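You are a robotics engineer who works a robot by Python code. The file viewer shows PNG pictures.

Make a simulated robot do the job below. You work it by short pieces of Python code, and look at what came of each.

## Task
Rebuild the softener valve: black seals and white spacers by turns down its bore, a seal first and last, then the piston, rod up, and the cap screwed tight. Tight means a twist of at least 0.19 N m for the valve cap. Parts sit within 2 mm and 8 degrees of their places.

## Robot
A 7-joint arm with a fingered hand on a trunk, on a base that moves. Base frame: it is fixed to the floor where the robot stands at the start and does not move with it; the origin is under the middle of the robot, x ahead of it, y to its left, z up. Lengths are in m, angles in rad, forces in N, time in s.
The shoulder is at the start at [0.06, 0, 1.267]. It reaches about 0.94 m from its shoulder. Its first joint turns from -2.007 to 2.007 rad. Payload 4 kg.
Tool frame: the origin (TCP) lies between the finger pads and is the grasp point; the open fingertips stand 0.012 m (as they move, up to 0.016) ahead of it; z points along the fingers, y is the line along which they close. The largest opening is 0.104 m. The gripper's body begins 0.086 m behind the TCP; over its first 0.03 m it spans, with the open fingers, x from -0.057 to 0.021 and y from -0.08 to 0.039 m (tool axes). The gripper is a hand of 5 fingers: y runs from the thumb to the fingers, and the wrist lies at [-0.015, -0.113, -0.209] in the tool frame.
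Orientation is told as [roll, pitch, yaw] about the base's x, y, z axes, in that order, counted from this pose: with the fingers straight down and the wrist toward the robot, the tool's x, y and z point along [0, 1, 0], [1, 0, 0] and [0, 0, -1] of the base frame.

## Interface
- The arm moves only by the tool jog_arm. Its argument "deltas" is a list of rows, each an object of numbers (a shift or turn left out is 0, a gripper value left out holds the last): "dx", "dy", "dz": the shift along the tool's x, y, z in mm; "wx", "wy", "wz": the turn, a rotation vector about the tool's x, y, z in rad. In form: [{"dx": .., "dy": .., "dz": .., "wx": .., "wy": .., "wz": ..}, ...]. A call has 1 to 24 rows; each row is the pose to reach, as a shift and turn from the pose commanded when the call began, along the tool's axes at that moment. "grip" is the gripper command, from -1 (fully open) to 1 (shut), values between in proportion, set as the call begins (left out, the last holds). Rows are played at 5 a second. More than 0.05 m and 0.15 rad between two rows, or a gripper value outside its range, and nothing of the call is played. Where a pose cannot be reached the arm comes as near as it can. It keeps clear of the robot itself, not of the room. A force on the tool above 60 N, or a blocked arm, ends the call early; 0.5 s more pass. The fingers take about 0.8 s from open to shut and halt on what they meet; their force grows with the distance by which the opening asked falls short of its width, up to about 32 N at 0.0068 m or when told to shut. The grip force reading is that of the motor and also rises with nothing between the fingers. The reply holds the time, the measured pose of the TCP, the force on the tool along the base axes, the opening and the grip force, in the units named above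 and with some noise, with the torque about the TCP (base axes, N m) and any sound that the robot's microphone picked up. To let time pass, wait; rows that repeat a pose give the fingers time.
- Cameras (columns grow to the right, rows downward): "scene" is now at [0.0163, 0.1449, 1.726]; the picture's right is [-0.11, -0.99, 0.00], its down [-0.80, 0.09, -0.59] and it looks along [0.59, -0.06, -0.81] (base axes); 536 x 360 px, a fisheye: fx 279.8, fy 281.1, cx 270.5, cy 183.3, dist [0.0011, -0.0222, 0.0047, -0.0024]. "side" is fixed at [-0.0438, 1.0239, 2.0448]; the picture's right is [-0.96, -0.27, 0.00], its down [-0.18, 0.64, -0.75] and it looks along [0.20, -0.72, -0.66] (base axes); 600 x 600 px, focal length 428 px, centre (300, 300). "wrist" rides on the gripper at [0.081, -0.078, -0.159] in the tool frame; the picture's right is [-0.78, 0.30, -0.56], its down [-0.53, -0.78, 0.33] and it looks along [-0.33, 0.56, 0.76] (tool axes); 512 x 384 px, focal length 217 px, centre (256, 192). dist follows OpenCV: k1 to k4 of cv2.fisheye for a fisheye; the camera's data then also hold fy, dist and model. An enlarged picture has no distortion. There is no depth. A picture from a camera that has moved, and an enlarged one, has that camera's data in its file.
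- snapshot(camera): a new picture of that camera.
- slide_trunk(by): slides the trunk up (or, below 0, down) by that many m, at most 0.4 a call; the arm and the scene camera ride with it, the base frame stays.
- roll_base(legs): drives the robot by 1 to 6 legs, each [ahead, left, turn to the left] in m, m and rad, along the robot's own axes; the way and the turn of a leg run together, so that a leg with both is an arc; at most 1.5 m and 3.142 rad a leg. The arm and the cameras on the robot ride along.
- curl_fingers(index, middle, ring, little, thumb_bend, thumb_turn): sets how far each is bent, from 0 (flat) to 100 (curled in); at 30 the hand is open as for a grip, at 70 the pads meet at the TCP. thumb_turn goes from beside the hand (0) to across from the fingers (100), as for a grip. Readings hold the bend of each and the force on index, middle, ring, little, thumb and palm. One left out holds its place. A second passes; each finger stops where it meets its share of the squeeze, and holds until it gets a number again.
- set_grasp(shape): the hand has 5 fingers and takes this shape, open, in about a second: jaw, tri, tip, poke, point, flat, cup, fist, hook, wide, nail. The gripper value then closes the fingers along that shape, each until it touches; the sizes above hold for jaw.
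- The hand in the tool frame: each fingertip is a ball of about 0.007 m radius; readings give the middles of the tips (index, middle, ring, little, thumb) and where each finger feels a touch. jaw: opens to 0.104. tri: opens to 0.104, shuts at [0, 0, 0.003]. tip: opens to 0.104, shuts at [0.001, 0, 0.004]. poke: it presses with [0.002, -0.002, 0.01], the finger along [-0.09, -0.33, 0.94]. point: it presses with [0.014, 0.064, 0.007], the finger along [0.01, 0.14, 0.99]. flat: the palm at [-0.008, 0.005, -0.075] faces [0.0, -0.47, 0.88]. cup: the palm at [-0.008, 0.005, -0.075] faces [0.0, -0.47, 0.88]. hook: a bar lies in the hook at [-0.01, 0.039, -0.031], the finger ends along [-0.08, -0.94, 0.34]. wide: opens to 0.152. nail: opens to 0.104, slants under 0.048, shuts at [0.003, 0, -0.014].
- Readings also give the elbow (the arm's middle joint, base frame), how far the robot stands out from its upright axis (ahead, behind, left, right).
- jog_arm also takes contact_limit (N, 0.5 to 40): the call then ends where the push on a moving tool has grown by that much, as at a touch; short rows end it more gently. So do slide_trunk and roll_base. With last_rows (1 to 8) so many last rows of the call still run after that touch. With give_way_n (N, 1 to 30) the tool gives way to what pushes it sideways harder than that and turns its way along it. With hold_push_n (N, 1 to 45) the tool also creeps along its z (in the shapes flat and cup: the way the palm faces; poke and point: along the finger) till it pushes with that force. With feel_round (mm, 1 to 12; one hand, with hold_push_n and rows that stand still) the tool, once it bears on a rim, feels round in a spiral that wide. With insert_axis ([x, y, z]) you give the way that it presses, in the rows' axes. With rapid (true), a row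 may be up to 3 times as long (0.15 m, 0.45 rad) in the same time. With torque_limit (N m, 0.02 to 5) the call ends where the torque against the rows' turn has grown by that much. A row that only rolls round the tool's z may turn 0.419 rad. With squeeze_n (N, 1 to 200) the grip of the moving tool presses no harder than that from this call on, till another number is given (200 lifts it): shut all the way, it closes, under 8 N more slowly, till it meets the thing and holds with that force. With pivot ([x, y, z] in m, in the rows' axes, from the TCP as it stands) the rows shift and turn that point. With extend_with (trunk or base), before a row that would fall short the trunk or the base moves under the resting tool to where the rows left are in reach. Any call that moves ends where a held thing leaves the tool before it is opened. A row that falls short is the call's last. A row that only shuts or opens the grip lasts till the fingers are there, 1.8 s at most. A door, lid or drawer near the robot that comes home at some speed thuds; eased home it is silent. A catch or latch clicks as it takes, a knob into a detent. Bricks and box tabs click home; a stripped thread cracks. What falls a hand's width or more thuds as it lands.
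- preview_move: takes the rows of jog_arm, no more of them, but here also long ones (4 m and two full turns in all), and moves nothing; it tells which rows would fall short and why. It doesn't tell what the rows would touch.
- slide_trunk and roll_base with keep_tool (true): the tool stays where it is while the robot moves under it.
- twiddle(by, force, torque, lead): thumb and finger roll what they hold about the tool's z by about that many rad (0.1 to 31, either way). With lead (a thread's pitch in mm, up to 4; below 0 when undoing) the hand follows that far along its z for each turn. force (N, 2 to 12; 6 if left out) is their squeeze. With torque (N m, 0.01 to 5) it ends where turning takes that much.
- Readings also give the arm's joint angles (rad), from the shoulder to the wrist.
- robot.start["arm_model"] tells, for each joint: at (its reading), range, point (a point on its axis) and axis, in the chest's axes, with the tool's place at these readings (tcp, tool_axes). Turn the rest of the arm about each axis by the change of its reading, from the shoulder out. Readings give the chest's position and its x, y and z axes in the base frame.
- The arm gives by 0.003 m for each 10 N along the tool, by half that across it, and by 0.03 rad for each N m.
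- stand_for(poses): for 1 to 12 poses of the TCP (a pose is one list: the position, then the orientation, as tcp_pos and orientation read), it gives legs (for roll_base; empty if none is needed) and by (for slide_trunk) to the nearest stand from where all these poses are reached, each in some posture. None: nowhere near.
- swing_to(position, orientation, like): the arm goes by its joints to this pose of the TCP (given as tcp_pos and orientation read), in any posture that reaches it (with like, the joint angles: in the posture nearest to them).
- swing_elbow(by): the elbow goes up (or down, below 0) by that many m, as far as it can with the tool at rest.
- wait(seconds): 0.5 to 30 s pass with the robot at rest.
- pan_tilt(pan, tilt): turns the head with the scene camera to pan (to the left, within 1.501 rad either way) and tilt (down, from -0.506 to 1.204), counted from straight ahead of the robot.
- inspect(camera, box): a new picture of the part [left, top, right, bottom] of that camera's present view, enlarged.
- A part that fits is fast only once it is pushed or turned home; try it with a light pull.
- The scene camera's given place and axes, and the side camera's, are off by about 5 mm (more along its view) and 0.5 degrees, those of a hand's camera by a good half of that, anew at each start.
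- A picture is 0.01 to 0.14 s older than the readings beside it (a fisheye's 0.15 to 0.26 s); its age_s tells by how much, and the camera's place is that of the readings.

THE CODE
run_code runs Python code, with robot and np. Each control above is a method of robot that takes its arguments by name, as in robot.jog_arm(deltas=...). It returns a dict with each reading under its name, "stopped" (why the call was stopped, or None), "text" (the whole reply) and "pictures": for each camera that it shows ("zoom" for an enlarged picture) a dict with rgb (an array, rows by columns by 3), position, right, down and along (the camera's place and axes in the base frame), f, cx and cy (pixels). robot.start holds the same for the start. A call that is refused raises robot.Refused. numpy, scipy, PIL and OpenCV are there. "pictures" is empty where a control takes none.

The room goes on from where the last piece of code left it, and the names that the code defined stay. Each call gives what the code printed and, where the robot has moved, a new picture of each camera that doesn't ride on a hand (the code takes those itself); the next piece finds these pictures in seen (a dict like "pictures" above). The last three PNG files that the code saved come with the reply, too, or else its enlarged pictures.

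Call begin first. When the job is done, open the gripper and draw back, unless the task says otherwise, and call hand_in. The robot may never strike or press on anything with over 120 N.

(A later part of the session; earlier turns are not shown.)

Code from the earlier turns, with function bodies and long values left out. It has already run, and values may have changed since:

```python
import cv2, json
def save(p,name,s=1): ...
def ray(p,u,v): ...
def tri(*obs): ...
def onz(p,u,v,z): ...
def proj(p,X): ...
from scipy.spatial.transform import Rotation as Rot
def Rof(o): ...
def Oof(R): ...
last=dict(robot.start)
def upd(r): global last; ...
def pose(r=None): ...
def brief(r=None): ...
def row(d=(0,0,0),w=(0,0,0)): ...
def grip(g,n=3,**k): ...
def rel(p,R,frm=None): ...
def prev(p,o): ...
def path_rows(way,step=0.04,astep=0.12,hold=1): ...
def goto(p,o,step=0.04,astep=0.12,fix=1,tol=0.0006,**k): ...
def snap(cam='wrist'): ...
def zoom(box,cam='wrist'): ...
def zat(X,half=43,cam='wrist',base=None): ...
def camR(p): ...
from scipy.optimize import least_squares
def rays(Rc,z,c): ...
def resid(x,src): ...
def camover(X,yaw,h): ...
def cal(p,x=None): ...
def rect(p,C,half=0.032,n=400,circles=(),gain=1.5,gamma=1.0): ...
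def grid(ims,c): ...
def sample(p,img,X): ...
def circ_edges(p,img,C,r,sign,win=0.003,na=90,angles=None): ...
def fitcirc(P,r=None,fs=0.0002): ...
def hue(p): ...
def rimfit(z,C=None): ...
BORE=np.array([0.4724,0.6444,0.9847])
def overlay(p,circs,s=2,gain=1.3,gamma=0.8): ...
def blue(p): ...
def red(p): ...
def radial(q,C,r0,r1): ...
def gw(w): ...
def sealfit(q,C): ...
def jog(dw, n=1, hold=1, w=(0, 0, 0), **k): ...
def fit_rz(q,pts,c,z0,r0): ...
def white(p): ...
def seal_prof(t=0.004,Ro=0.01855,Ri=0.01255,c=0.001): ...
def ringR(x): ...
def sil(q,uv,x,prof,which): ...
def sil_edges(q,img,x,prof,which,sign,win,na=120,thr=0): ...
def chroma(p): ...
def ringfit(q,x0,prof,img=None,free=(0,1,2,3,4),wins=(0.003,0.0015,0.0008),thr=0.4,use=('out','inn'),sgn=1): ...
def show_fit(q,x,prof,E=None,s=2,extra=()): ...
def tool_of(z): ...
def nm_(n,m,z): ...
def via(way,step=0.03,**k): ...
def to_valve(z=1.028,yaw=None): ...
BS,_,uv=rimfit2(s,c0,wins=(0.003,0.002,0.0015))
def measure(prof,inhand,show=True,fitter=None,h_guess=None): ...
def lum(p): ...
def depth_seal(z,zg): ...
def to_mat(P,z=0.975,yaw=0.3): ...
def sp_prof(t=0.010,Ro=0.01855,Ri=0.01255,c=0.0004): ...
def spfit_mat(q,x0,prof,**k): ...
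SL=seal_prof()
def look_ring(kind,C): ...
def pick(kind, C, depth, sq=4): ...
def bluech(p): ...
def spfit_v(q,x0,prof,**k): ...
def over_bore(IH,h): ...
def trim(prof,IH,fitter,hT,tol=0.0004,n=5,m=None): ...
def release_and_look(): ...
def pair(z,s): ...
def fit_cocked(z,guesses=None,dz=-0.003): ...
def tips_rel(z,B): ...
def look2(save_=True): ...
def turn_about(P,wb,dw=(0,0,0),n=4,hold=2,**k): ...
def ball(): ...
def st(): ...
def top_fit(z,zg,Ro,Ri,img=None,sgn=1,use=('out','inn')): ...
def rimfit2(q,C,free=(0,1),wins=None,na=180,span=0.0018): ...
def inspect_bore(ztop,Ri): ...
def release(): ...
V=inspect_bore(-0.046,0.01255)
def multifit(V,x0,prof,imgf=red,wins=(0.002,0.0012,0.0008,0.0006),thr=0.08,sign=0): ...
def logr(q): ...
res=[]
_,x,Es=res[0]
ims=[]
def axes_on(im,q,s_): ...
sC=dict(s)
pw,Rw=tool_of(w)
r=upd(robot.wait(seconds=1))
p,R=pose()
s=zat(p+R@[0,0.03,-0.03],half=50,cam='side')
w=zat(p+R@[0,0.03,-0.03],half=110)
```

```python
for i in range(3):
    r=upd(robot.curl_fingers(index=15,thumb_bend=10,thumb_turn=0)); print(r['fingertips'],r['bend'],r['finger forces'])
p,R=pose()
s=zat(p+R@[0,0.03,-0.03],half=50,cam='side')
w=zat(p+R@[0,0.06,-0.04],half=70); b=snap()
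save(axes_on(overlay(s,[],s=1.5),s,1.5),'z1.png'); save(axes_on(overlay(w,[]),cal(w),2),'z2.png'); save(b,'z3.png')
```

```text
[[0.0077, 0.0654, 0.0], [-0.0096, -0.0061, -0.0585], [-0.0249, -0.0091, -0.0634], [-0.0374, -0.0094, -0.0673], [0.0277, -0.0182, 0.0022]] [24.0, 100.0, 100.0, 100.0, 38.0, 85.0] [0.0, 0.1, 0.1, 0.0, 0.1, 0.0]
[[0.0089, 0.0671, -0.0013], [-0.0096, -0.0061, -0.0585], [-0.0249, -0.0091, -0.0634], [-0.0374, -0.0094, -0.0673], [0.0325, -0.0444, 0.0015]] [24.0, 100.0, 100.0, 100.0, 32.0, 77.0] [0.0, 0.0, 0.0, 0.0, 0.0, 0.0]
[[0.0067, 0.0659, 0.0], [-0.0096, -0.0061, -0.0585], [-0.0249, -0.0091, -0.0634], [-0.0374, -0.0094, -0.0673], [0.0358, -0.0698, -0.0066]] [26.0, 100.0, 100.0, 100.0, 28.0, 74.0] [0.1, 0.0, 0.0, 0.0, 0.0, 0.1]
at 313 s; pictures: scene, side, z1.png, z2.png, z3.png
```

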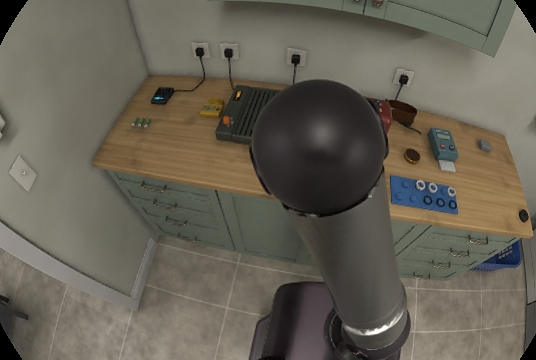

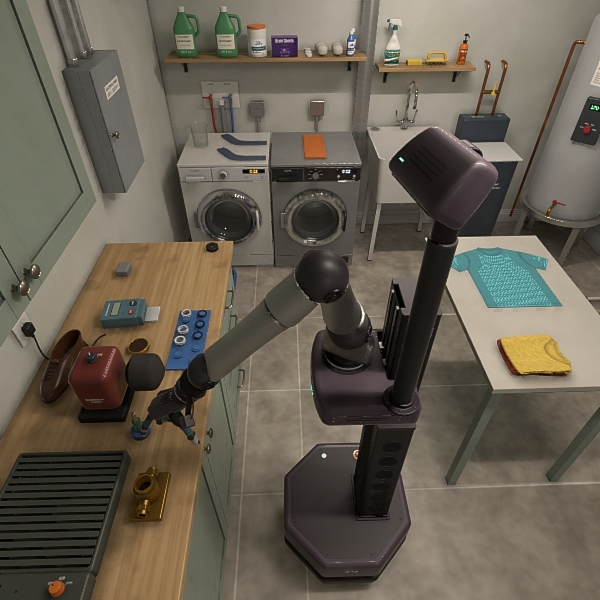

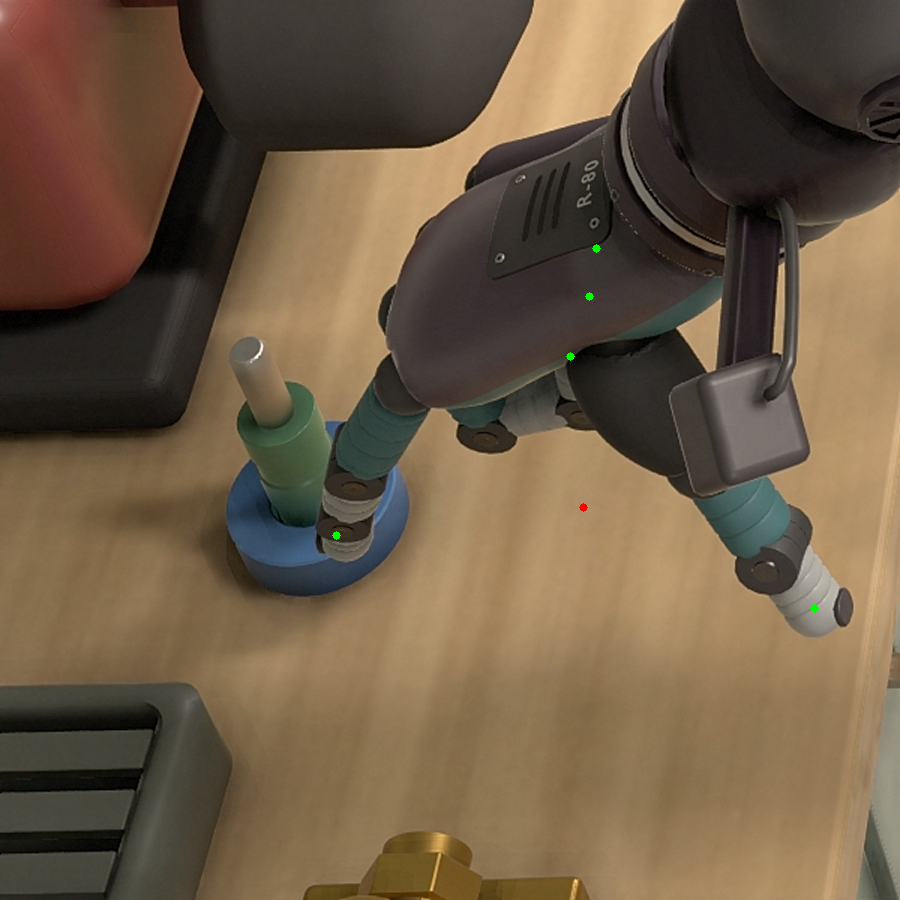

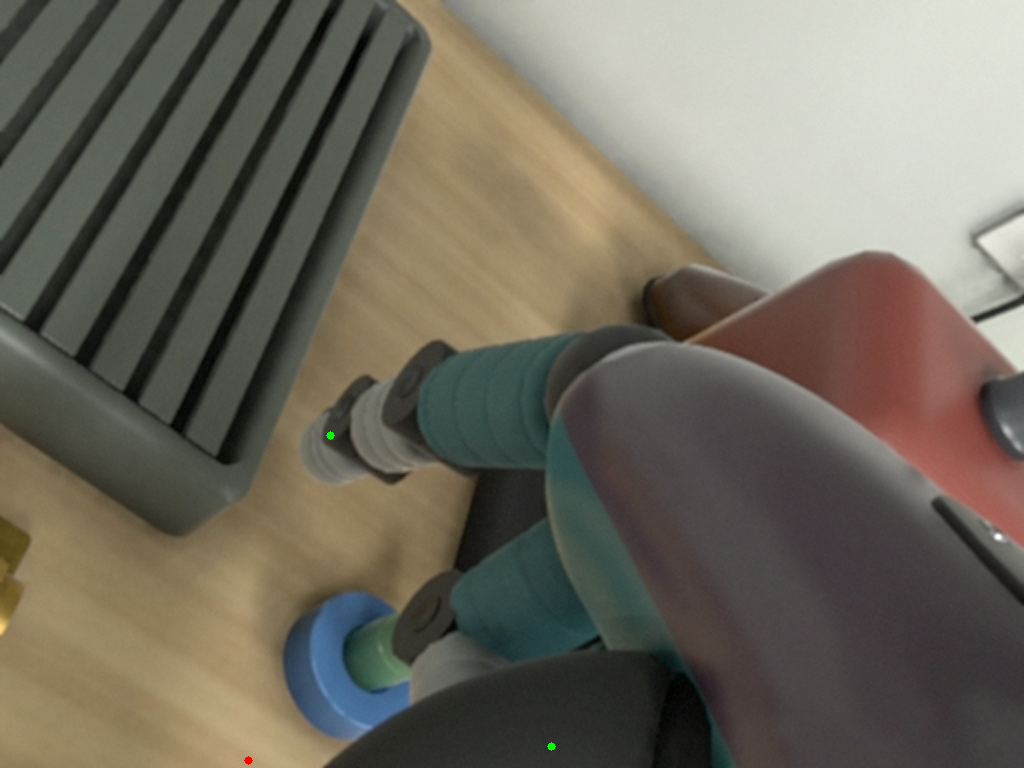

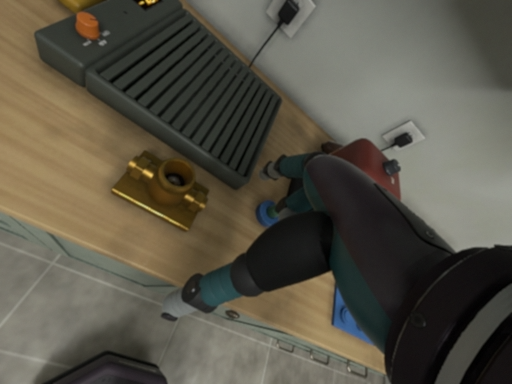

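```python
for i in range(3):
    r=upd(robot.curl_fingers(index=12)); print(r['fingertips'],r['bend'],r['finger forces'])
r=upd(robot.wait(seconds=1)); print(r['fingertips'],r['bend'])
p,R=pose()
s=zat(p+R@[0,0.03,-0.03],half=50,cam='side')
w=zat(p+R@[0,0.06,-0.04],half=70)
save(axes_on(overlay(s,[],s=1.5),s,1.5),'z1.png'); save(axes_on(overlay(w,[]),cal(w),2),'z2.png')
```

```text
[[0.0075, 0.0633, 0.0003], [-0.0096, -0.0061, -0.0585], [-0.0249, -0.0091, -0.0634], [-0.0374, -0.0094, -0.0673], [0.0417, -0.0771, -0.0129]] [27.0, 100.0, 100.0, 100.0, 11.0, 72.0] [0.0, 0.0, 0.0, 0.0, 0.0, 0.0]
[[0.0083, 0.0625, 0.0022], [-0.0096, -0.0061, -0.0585], [-0.0249, -0.0091, -0.0634], [-0.0374, -0.0094, -0.0673], [0.0493, -0.0715, -0.0129]] [28.0, 100.0, 100.0, 100.0, 20.0, 65.0] [0.0, 0.1, 0.0, 0.0, 0.1, 0.0]
[[0.0073, 0.0614, 0.0018], [-0.0096, -0.0061, -0.0585], [-0.0249, -0.0091, -0.0634], [-0.0374, -0.0094, -0.0673], [0.0584, -0.0684, -0.0168]] [28.0, 100.0, 100.0, 100.0, 28.0, 58.0] [0.1, 0.0, 0.0, 0.0, 0.1, 0.1]
[[0.0073, 0.0614, 0.0018], [-0.0096, -0.0061, -0.0585], [-0.0249, -0.0091, -0.0634], [-0.0374, -0.0094, -0.0673], [0.0641, -0.0684, -0.0211]] [28.0, 100.0, 100.0, 100.0, 18.0, 58.0]
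at 318 s; pictures: scene, side, z1.png, z2.png
```

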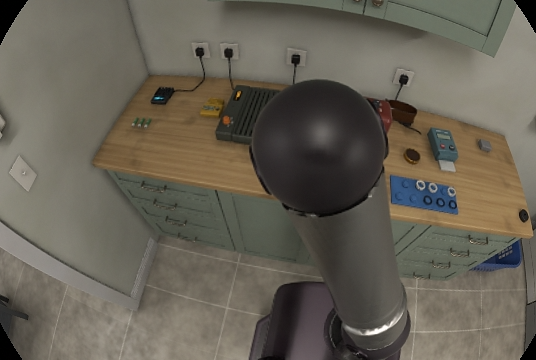

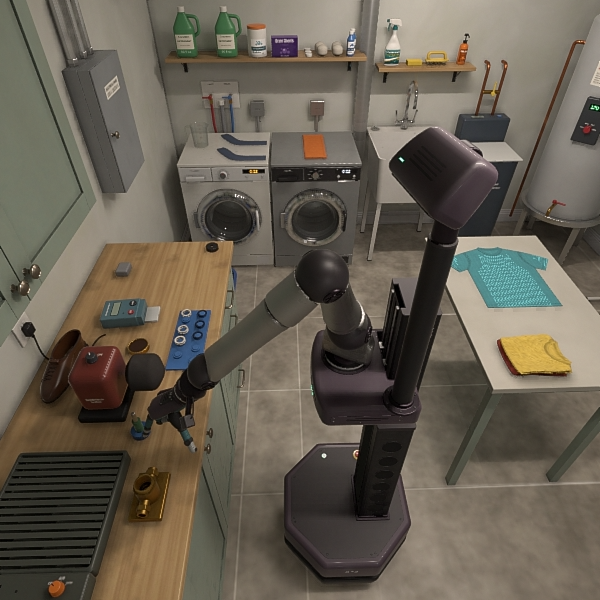

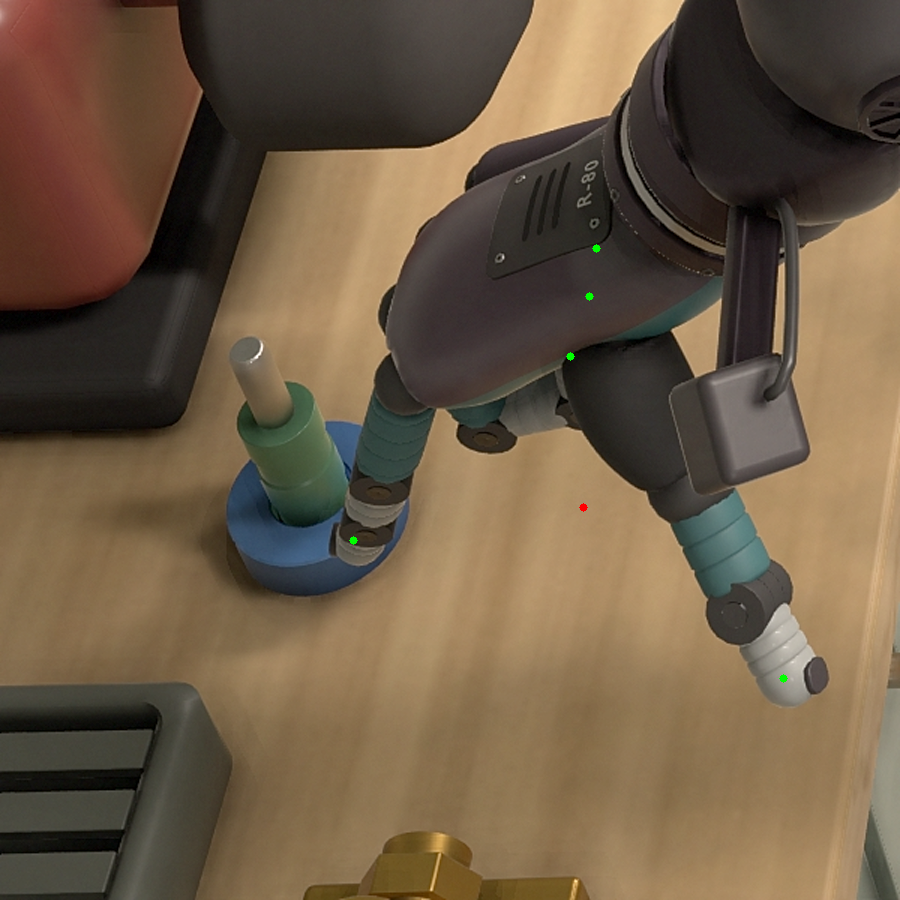

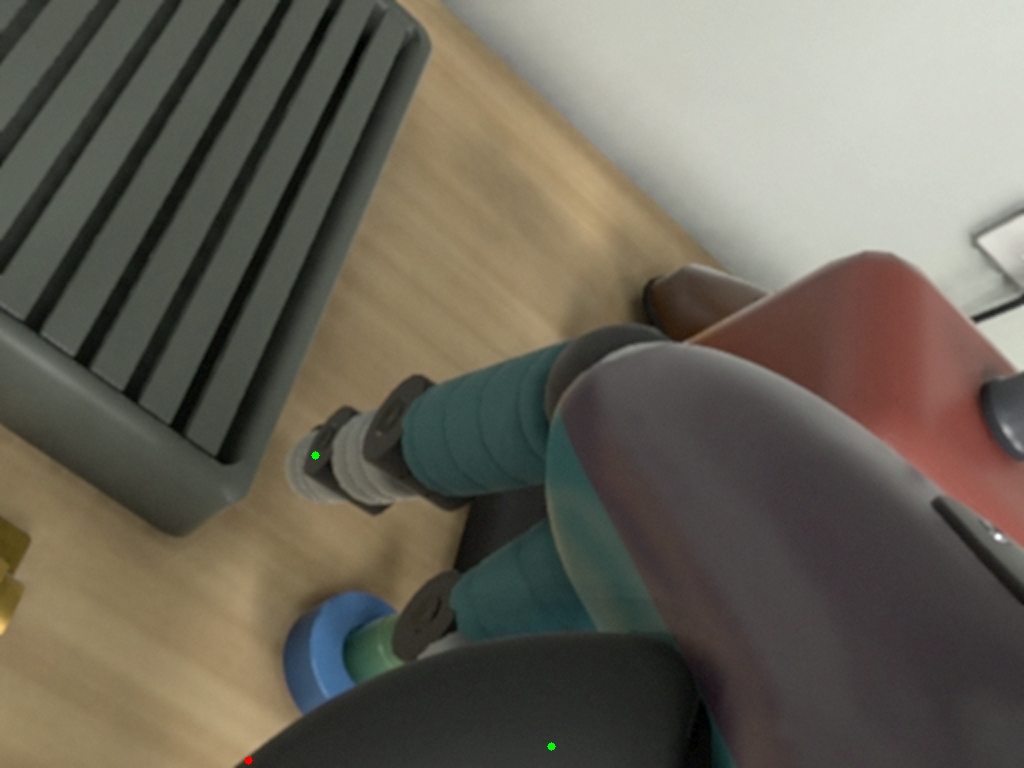

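```python
for i in range(5):
    r=upd(robot.wait(seconds=3)); print(r['fingertips'][0],r['fingertips'][4],r['bend'])
p,R=pose()
s=zat(p+R@[0,0.03,-0.03],half=50,cam='side')
w=zat(p+R@[0,0.06,-0.04],half=70)
save(axes_on(overlay(s,[],s=1.5),s,1.5),'z1.png'); save(axes_on(overlay(w,[]),cal(w),2),'z2.png')
```

```text
[0.0073, 0.0614, 0.0018] [0.0757, -0.0673, -0.0322] [28.0, 100.0, 100.0, 100.0, 13.0, 51.0]
[0.0073, 0.0614, 0.0018] [0.076, -0.0687, -0.0322] [28.0, 100.0, 100.0, 100.0, 11.0, 46.0]
[0.0073, 0.0614, 0.0018] [0.076, -0.0687, -0.0322] [28.0, 100.0, 100.0, 100.0, 11.0, 46.0]
[0.0073, 0.0614, 0.0018] [0.076, -0.0687, -0.0322] [28.0, 100.0, 100.0, 100.0, 11.0, 46.0]
[0.0073, 0.0614, 0.0018] [0.076, -0.0687, -0.0322] [28.0, 100.0, 100.0, 100.0, 11.0, 46.0]
at 333 s; pictures: scene, side, z1.png, z2.png
```

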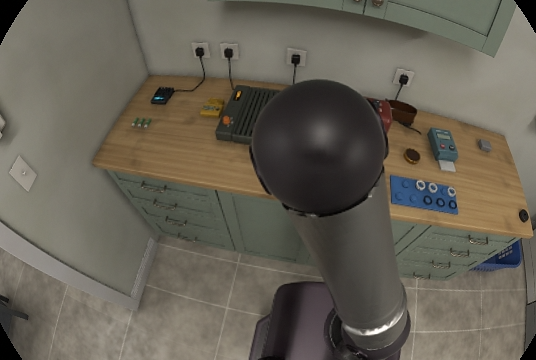

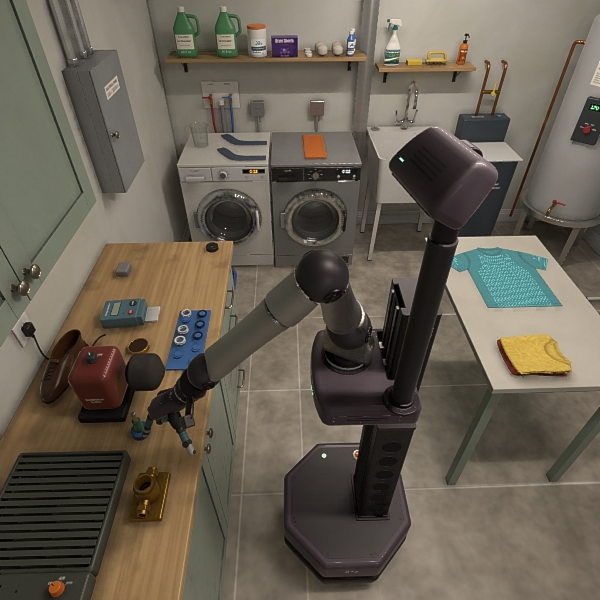

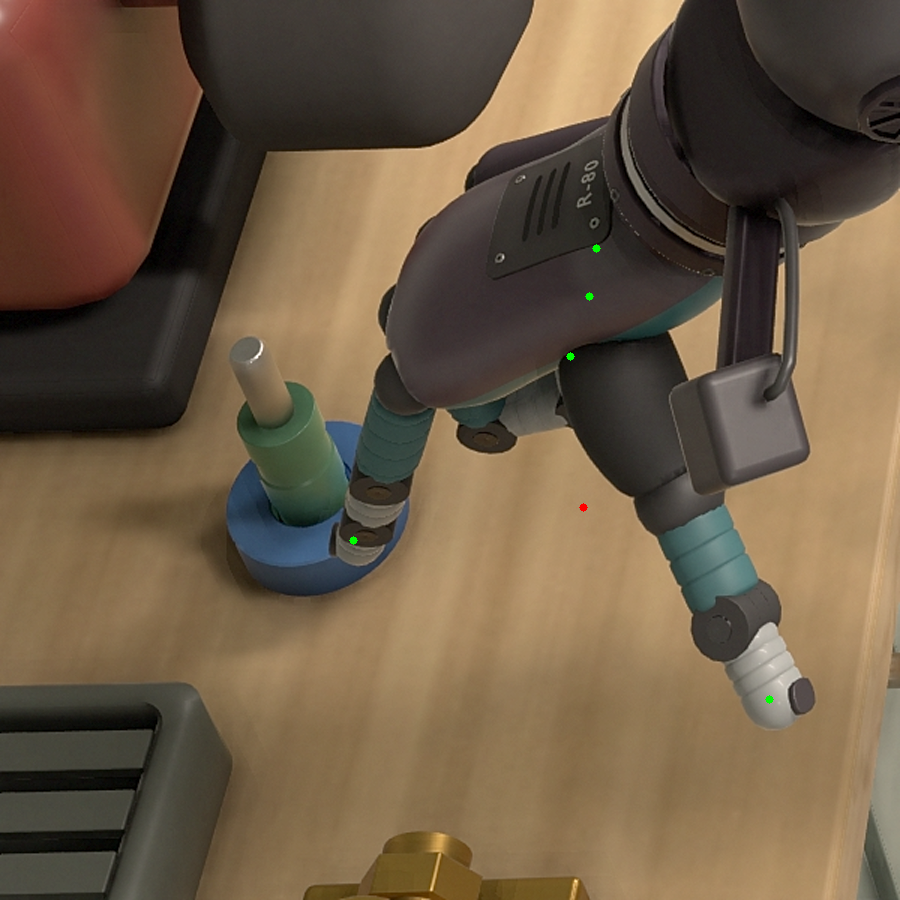

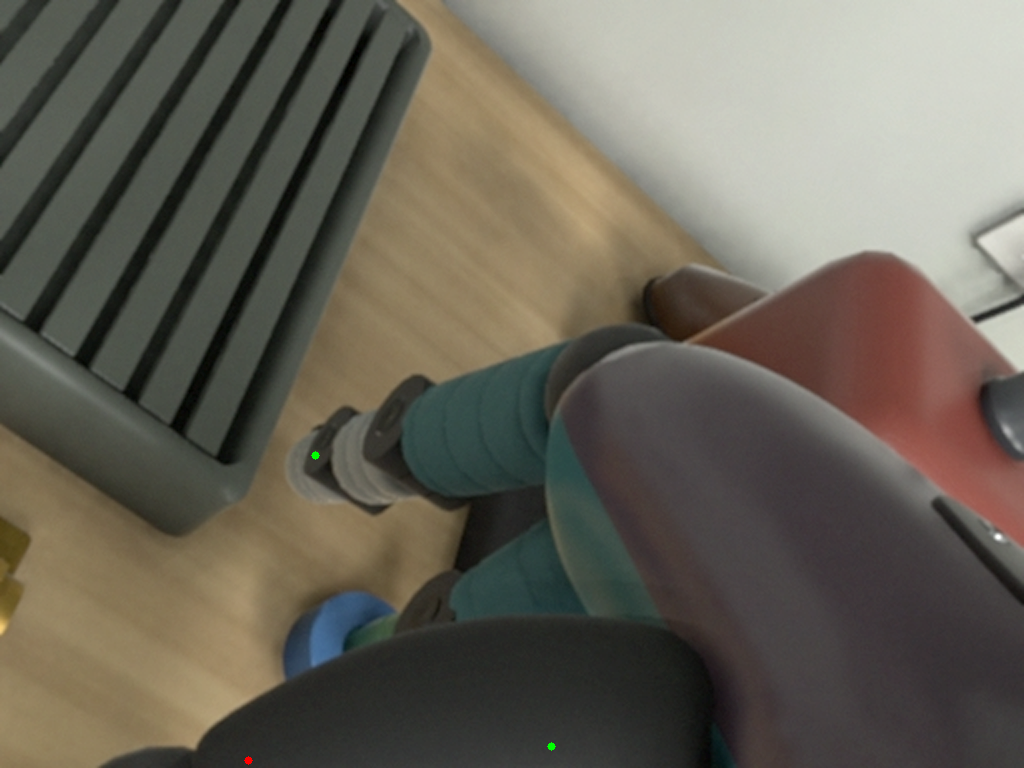

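```python
r=upd(robot.curl_fingers(index=5)); r=upd(robot.wait(seconds=3)); print(r['fingertips'][0],r['bend'])
r=upd(robot.wait(seconds=2)); print(r['fingertips'][0],r['bend'])
p,R=pose()
s=zat(p+R@[0,0.04,-0.03],half=50,cam='side')
w=zat(p+R@[0,0.07,-0.04],half=60)
save(axes_on(overlay(s,[],s=1.5),s,1.5),'z1.png'); save(axes_on(overlay(w,[]),cal(w),2),'z2.png')
```

```text
[0.0073, 0.0614, 0.0018] [28.0, 100.0, 100.0, 100.0, 11.0, 46.0]
[0.0073, 0.0614, 0.0018] [28.0, 100.0, 100.0, 100.0, 11.0, 46.0]
at 339 s; pictures: scene, side, z1.png, z2.png
```

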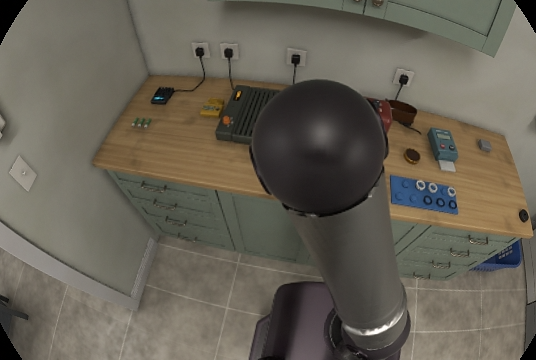

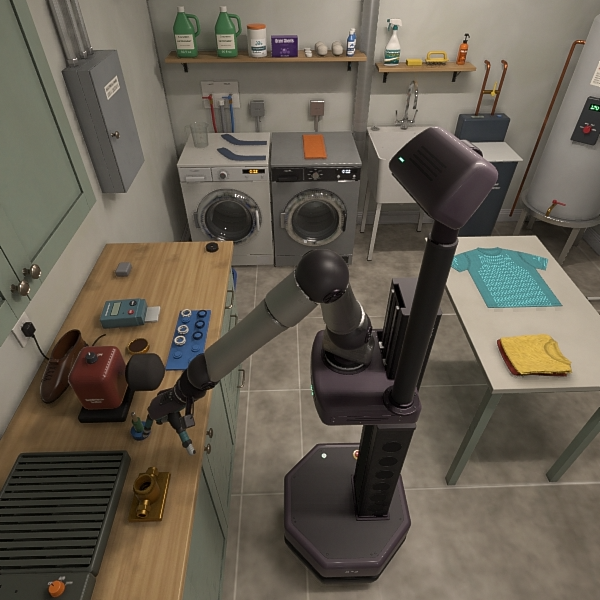

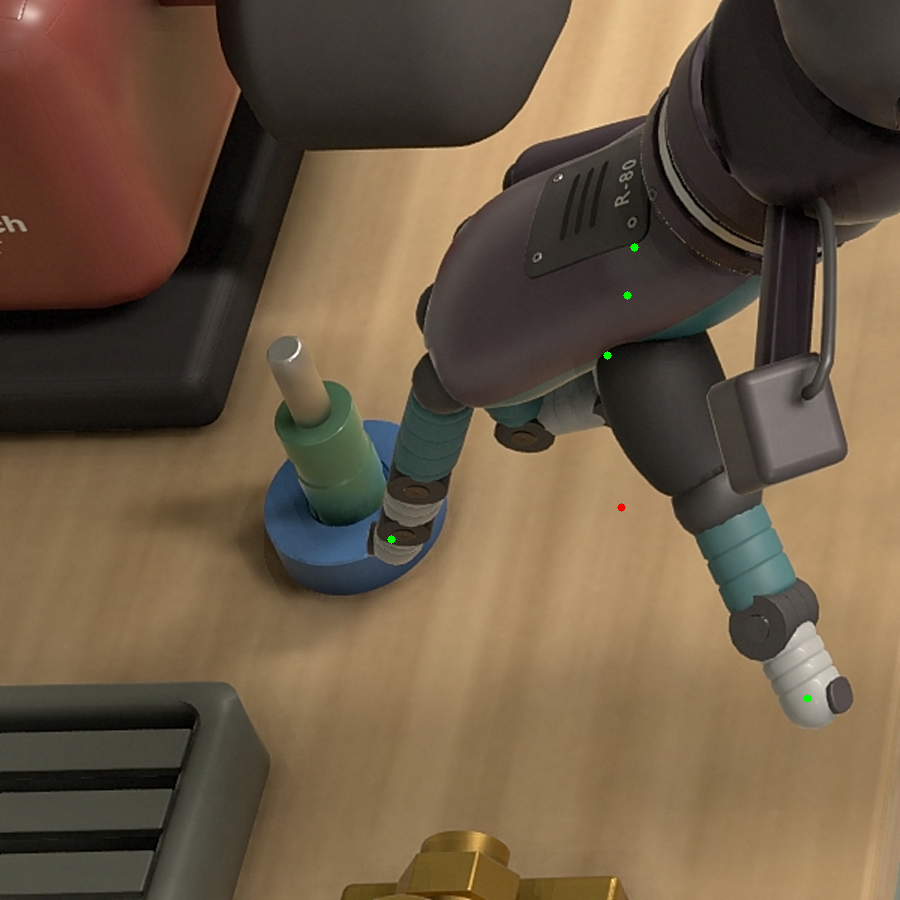

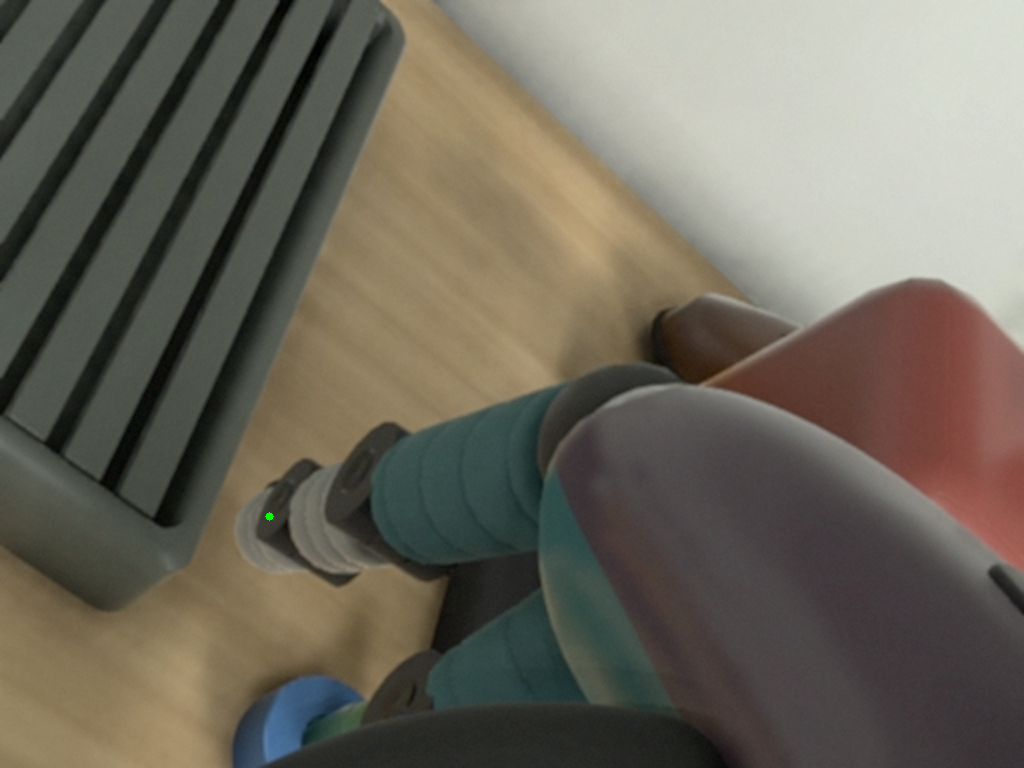

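```python
r=upd(robot.set_grasp(shape='flat')); r=upd(robot.wait(seconds=2)); print(r['fingertips'],r['bend'])
r=upd(robot.curl_fingers(middle=100,ring=100,little=100))
for i in range(3):
    r=upd(robot.wait(seconds=3)); print(r['fingertips'],r['bend'])
p,R=pose()
s=zat(p+R@[0,0.04,-0.03],half=50,cam='side')
w=zat(p+R@[0,0.07,-0.04],half=60)
save(axes_on(overlay(s,[],s=1.5),s,1.5),'z1.png'); save(axes_on(overlay(w,[]),cal(w),2),'z2.png')
```

```text
[[0.0103, 0.0939, -0.0209], [-0.0111, 0.1059, -0.021], [-0.0327, 0.0974, -0.0234], [-0.0556, 0.0762, -0.0365], [0.0425, 0.0563, -0.0475]] [1.0, 0.0, 0.0, 0.0, 32.0, 0.0]
[[0.011, 0.0943, -0.0221], [-0.0112, 0.0737, 0.0026], [-0.0362, 0.0646, -0.0011], [-0.0634, 0.0479, -0.0187], [0.0388, 0.0568, -0.0476]] [1.0, 21.0, 26.0, 37.0, 33.0, 16.0]
[[0.0106, 0.095, -0.0212], [-0.0112, 0.0467, 0.0081], [-0.0328, 0.0375, 0.0035], [-0.062, 0.0247, -0.0103], [0.0388, 0.0568, -0.0476]] [0.0, 38.0, 45.0, 49.0, 33.0, 17.0]
[[0.0112, 0.0943, -0.0229], [-0.0108, 0.0207, 0.005], [-0.0273, 0.0124, -0.0001], [-0.047, 0.0034, -0.0096], [0.0388, 0.0568, -0.0476]] [0.0, 60.0, 67.0, 69.0, 33.0, 17.0]
at 353 s; pictures: scene, side, z1.png, z2.png
```

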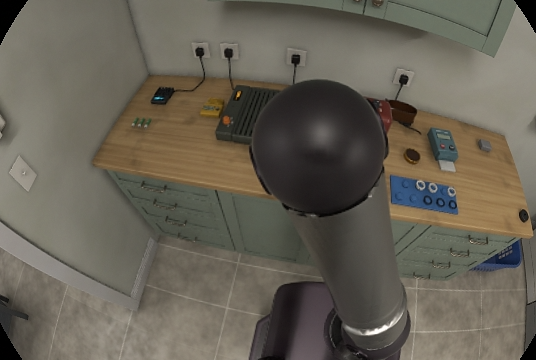

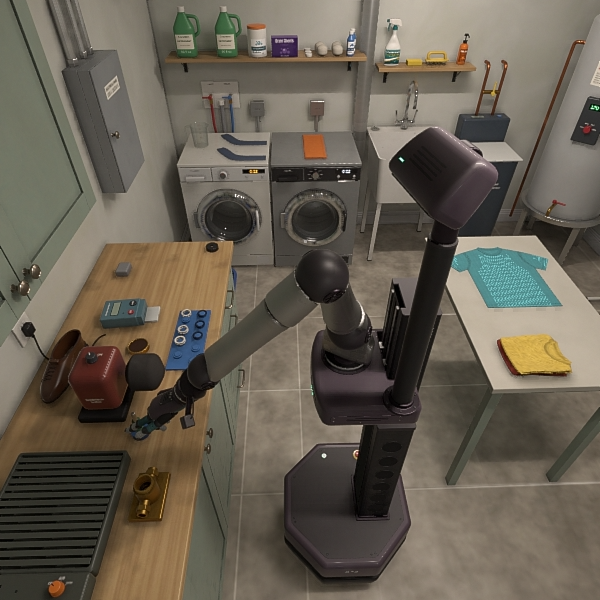

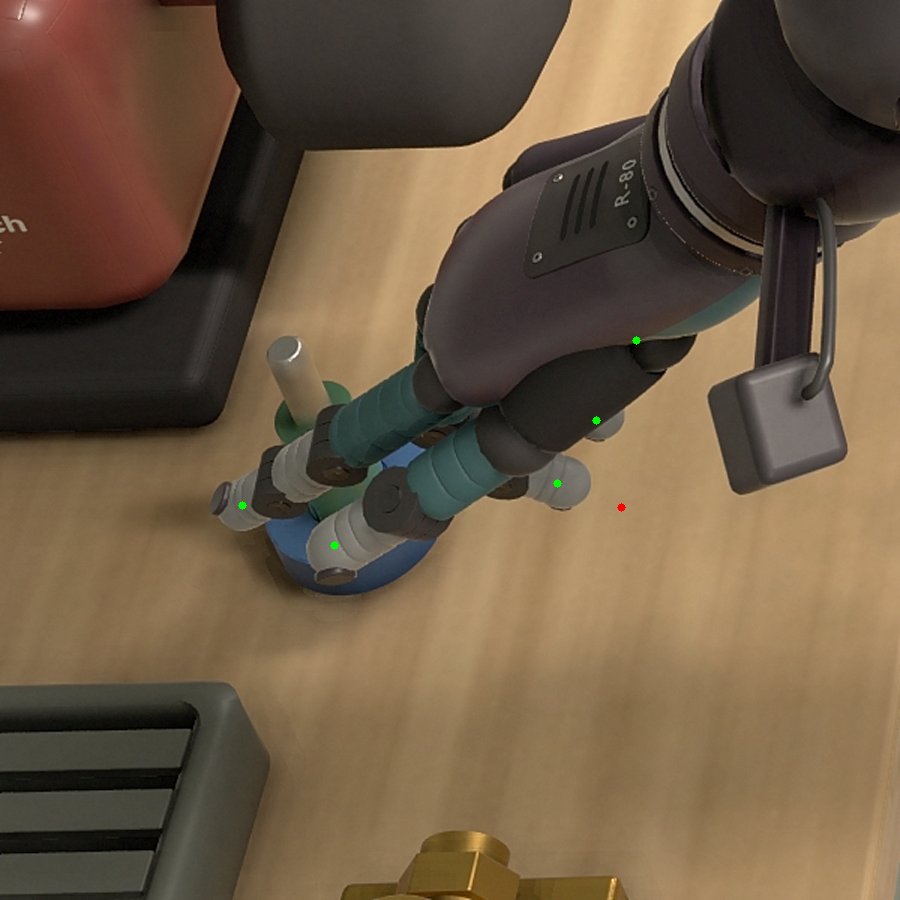

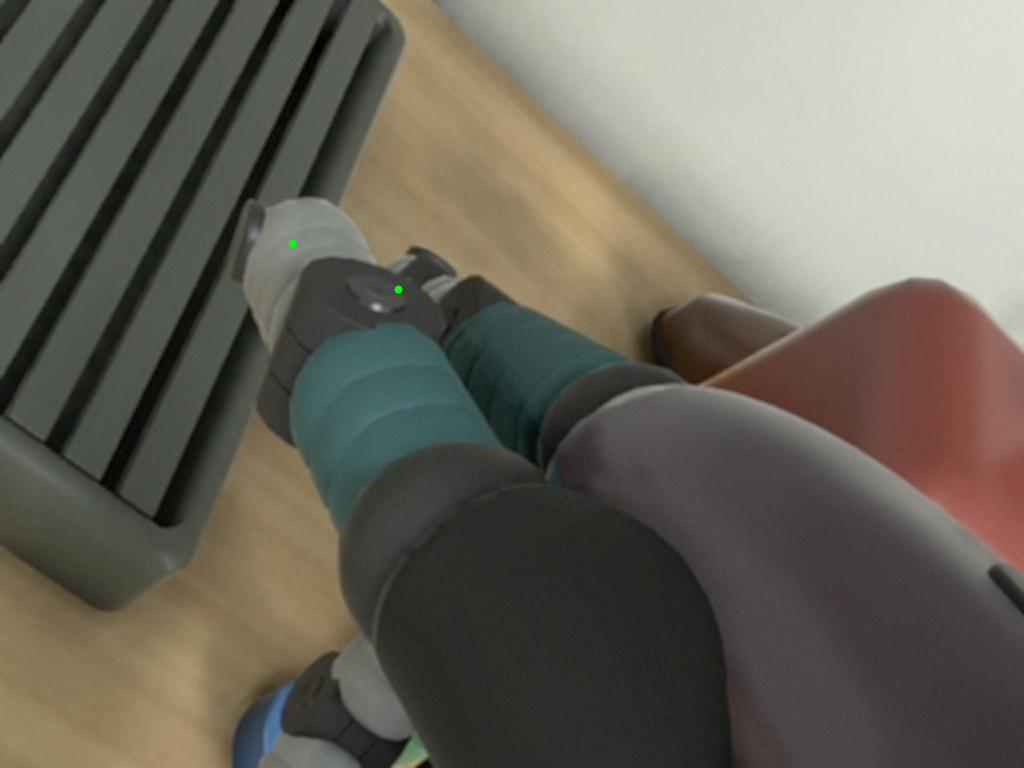

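```python
r=upd(robot.wait(seconds=12)); print(r['fingertips'],r['bend'])
r=upd(robot.curl_fingers(thumb_bend=25,thumb_turn=70))
for i in range(4):
    r=upd(robot.wait(seconds=6)); print(r['fingertips'],r['bend'],r['finger forces'])
p,R=pose()
s=zat(p+R@[0,0.04,-0.03],half=50,cam='side')
w=zat(p+R@[0,0.07,-0.04],half=60)
save(axes_on(overlay(s,[],s=1.5),s,1.5),'z1.png'); save(axes_on(overlay(w,[]),cal(w),2),'z2.png')
```

```text
[[0.011, 0.0967, -0.0227], [-0.0097, -0.0207, -0.0361], [-0.0226, -0.025, -0.0344], [-0.0399, -0.0231, -0.0415], [0.0388, 0.0568, -0.0476]] [0.0, 89.0, 88.0, 88.0, 33.0, 25.0]
[[0.011, 0.0967, -0.0227], [-0.0097, -0.0207, -0.0361], [-0.0226, -0.025, -0.0344], [-0.0405, -0.0232, -0.0575], [0.0471, -0.0634, -0.0074]] [0.0, 89.0, 88.0, 95.0, 27.0, 68.0] [0.0, 0.0, 0.0, 0.0, 0.0, 0.0]
[[0.011, 0.0967, -0.0227], [-0.0097, -0.0207, -0.0361], [-0.0226, -0.025, -0.0344], [-0.0419, -0.0185, -0.0681], [0.0459, -0.0643, -0.0073]] [0.0, 89.0, 88.0, 100.0, 28.0, 69.0] [0.0, 0.0, 0.1, 0.1, 0.0, 0.1]
[[0.011, 0.0967, -0.0227], [-0.0097, -0.0207, -0.0361], [-0.0226, -0.025, -0.0344], [-0.0434, -0.0133, -0.0715], [0.0461, -0.0652, -0.0073]] [0.0, 89.0, 88.0, 100.0, 28.0, 69.0] [0.1, 0.1, 0.0, 0.1, 0.1, 0.0]
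[[0.011, 0.0967, -0.0227], [-0.0097, -0.0207, -0.0361], [-0.0226, -0.025, -0.0344], [-0.0434, -0.0133, -0.0715], [0.0456, -0.064, -0.0081]] [0.0, 89.0, 88.0, 100.0, 25.0, 72.0] [0.0, 0.0, 0.0, 0.0, 0.0, 0.0]
at 390 s; pictures: scene, side, z1.png, z2.png
```

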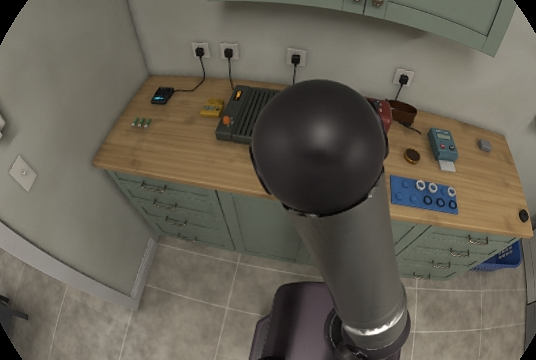

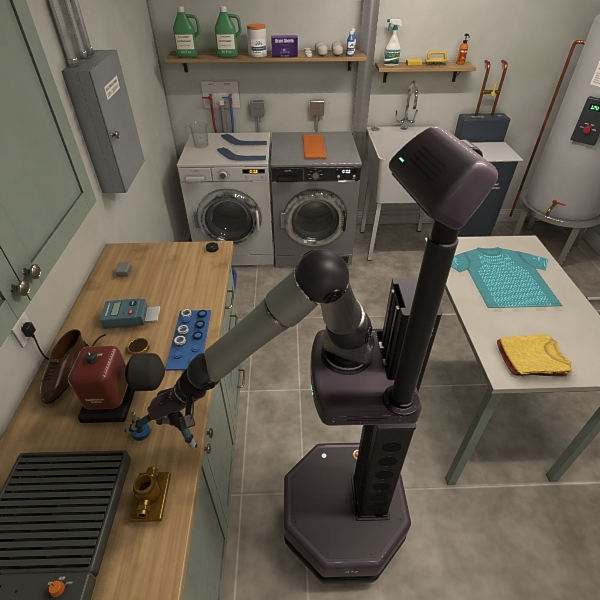

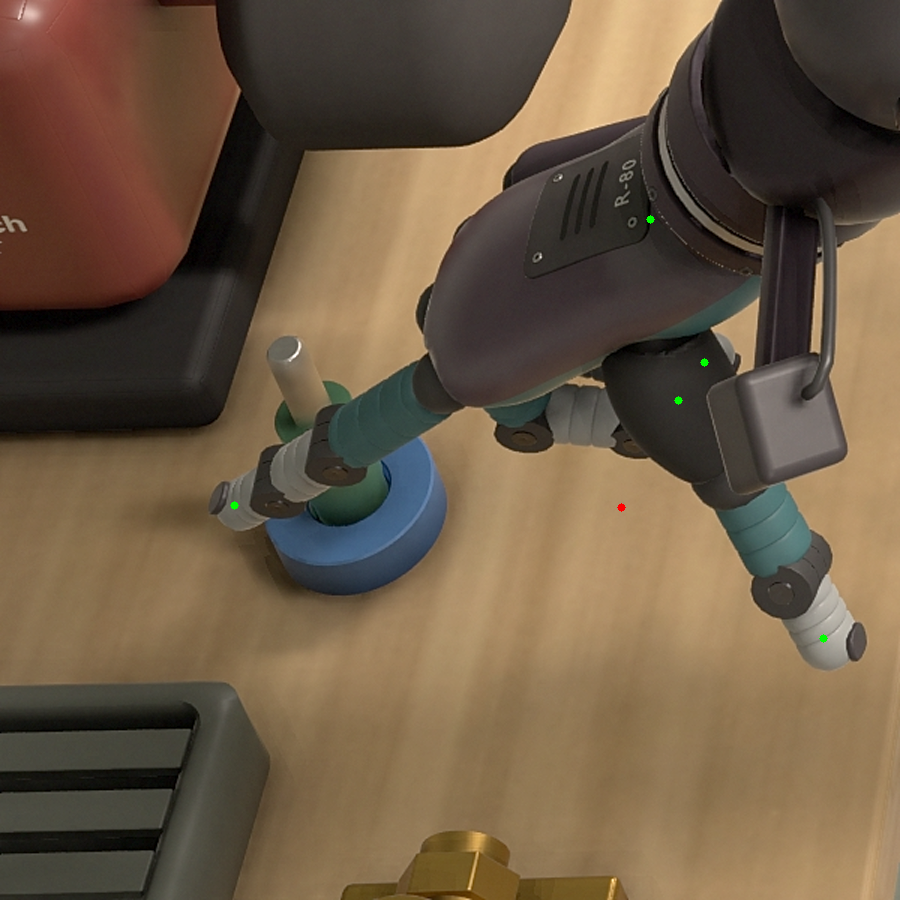

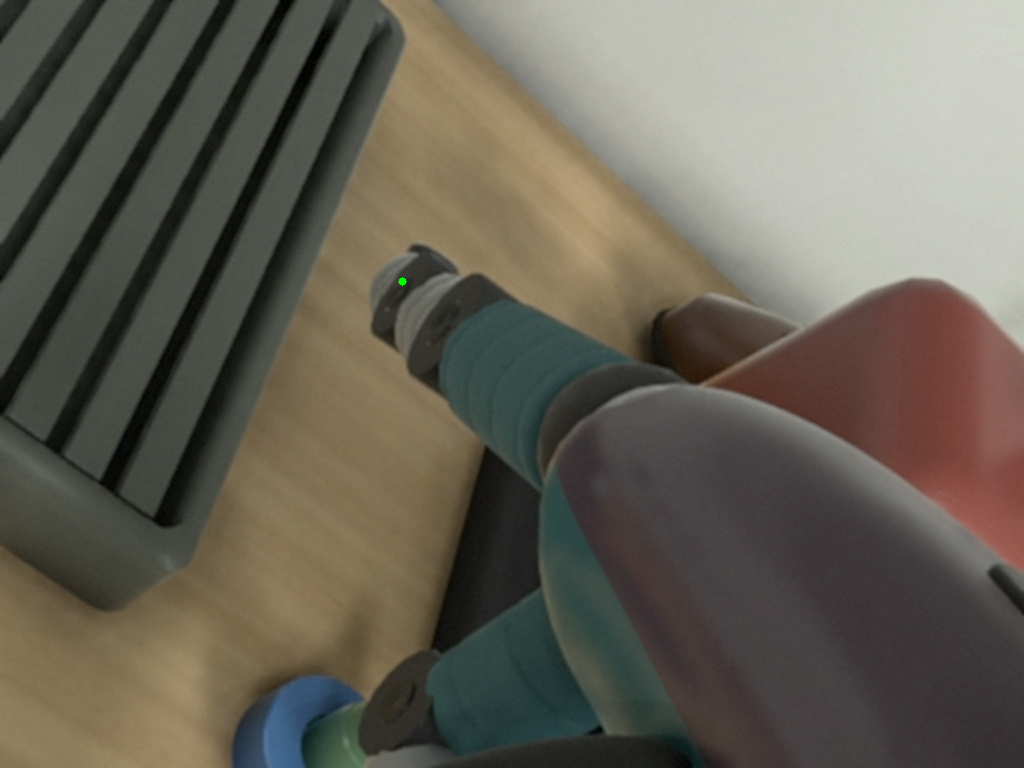

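```python
sC=dict(s); sC['position']=s['position']-(BS-BORE)
pw,Rw=tool_of(w); J={}
for nm,a,b in [('PIP',(337,468),(445,322)),('DIP',(277,503),(393,302))]:
    X,e=tri((sC,a[0]/1.5,a[1]/1.5),(cal(w),b[0]/2,b[1]/2)); J[nm]=Rw.T@(X-pw); print(nm,(J[nm]*1000).round(1),e)
FT=np.array([0.011,0.0948,-0.0222])
fd=FT-(J['PIP']-[0.0085,0,0]); fd/=np.linalg.norm(fd); print(fd,np.degrees(np.arctan2(fd[1],fd[2])))
def Rfinger(yaw,lean=0.0):
    # finger axis straight down; yaw = heading of the finger's back (nail) side
    ax=np.cross(fd,[0,0,1]); ang=np.arcsin(np.linalg.norm(ax))-lean
    return Rof([0,0,yaw])@Rot.from_rotvec(ax/np.linalg.norm(ax)*ang).as_matrix()
for yaw in [-0.86,-0.5,0,0.3,0.71,1.2,1.7,2.28]:
    Rf=Rfinger(yaw); T=BORE+[0,0,0.03]-Rf@FT
    print(yaw,(Rf@fd).round(2),Oof(Rf).round(2),'wrist',(T+Rf@[-0.015,-0.113,-0.209]).round(3),prev(T,Oof(Rf)).split('\n')[0][:260])
```

```text
PIP [ 17.1  63.1 -50. ] [0.0, 0.0]
DIP [ 15.3  84.3 -30.3] [0.0004, 0.0004]
[0.0565 0.7504 0.6586] 48.72967342528177
-0.86 [ 0. -0. -1.] [-0.09  0.85 -0.9 ] wrist [0.467 0.635 1.295] every row is in reach
-0.5 [ 0. -0. -1.] [-0.09  0.85 -0.54] wrist [0.471 0.634 1.295] every row is in reach
0 [ 0.  0. -1.] [-0.09  0.85 -0.04] wrist [0.476 0.634 1.295] every row is in reach
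0.3 [ 0.  0. -1.] [-0.09  0.85  0.26] wrist [0.479 0.636 1.295] every row is in reach
0.71 [ 0.  0. -1.] [-0.09  0.85  0.67] wrist [0.482 0.639 1.295] every row is in reach
1.2 [ 0.  0. -1.] [-0.09  0.85  1.16] wrist [0.483 0.644 1.295] every row is in reach
1.7 [-0.  0. -1.] [-0.09  0.85  1.66] wrist [0.482 0.649 1.295] every row is in reach
2.28 [-0.  0. -1.] [-0.09  0.85  2.24] wrist [0.478 0.654 1.295] every row is in reach
at 390 s; pictures: scene, side
```

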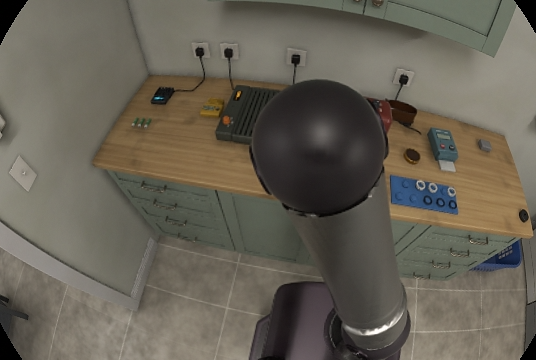

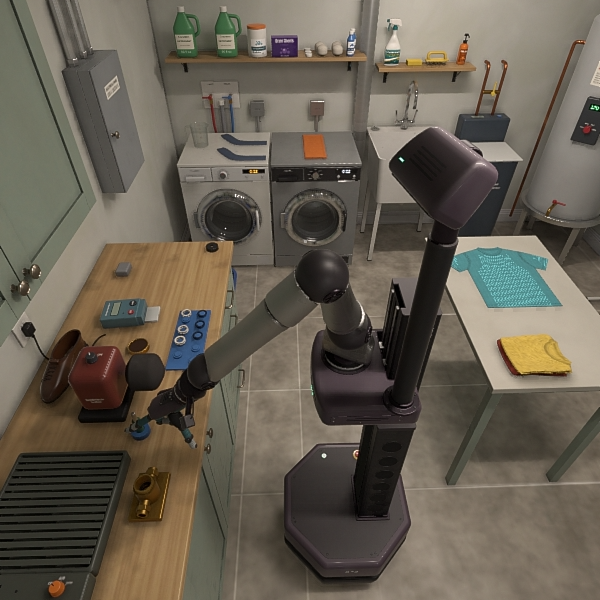

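```python
hd=np.array([0.65,-0.76,0]); hd/=np.linalg.norm(hd); td=np.array([-hd[1],hd[0],0])
Rf=Rfinger(-0.86)
def tipgo(X,Rf,**k): return goto(np.array(X)-Rf@FT,Rf,**k)
def tip(): p,R=pose(); d=(p+R@FT-BORE)*1000; return np.array([d@hd,d@td,d[2]]).round(1)
Rm=Rfinger(0.2)
r=tipgo(BORE+[-0.02,-0.02,0.09],Rm,fix=0); brief(); print(last['elbow'],last['joint angles'])
r=tipgo(BORE+[0,0,0.06],Rf,fix=0); brief(); print(last['elbow'],last['joint angles'])
r=tipgo(BORE+hd*0.001+[0,0,0.012],Rf,step=0.015,fix=1); upd(robot.wait(seconds=0.5)); print(tip(),last['fingertips'][0])
z=zat(BORE,half=36); s=zat(BORE,half=50,cam='side'); q=cal(z)
B,ib,_=rimfit2(q,BORE,span=0.003); p,R=tool_of(z); d=(p+R@FT-B)*1000; print(B,ib,[d@hd,d@td,d[2]])
save(np.hstack([overlay(q,[(B,0.02017,(0,255,255))],gain=1.1)[:,100:900],overlay(s,[],s=4)[800:1568,820:1588]]),'m.png')
```

```text
t 392.4 p [0.378  0.5983 1.1329] o [-0.087  0.846  0.168] F [0.1, -0.4, -0.4] M [-0.01, 0.02, -0.01] w 0.1493 g 0.1 ff [0.0, 0.1, 0.0, 0.0, 0.0, 0.1]  
[0.1804, 0.4535, 1.4973] [-0.717, 0.819, -0.476, 1.239, 0.38, 1.377, 0.295]
t 394.9 p [0.4134 0.6965 1.1022] o [-0.088  0.85  -0.908] F [-0.3, -0.2, 0.9] M [-0.01, 0.01, 0.01] w 0.1493 g 0.0 ff [0.1, 0.0, 0.0, 0.0, 0.1, 0.0]  
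[0.1805, 0.4779, 1.4663] [-0.771, 0.941, -0.583, 1.171, 0.7, 1.278, 1.262]
[-1.7 -0.8 11.1] [0.011, 0.0967, -0.0227]
[0.4721 0.6436 0.9847] {'n': 263, 'inl': 123, 'med': 0.161, 'b': [0.051, 0.157]} [np.float64(-1.4208726350278849), np.float64(1.081224510561414), np.float64(11.767202810024635)]
at 398 s; pictures: scene, side, m.png
```

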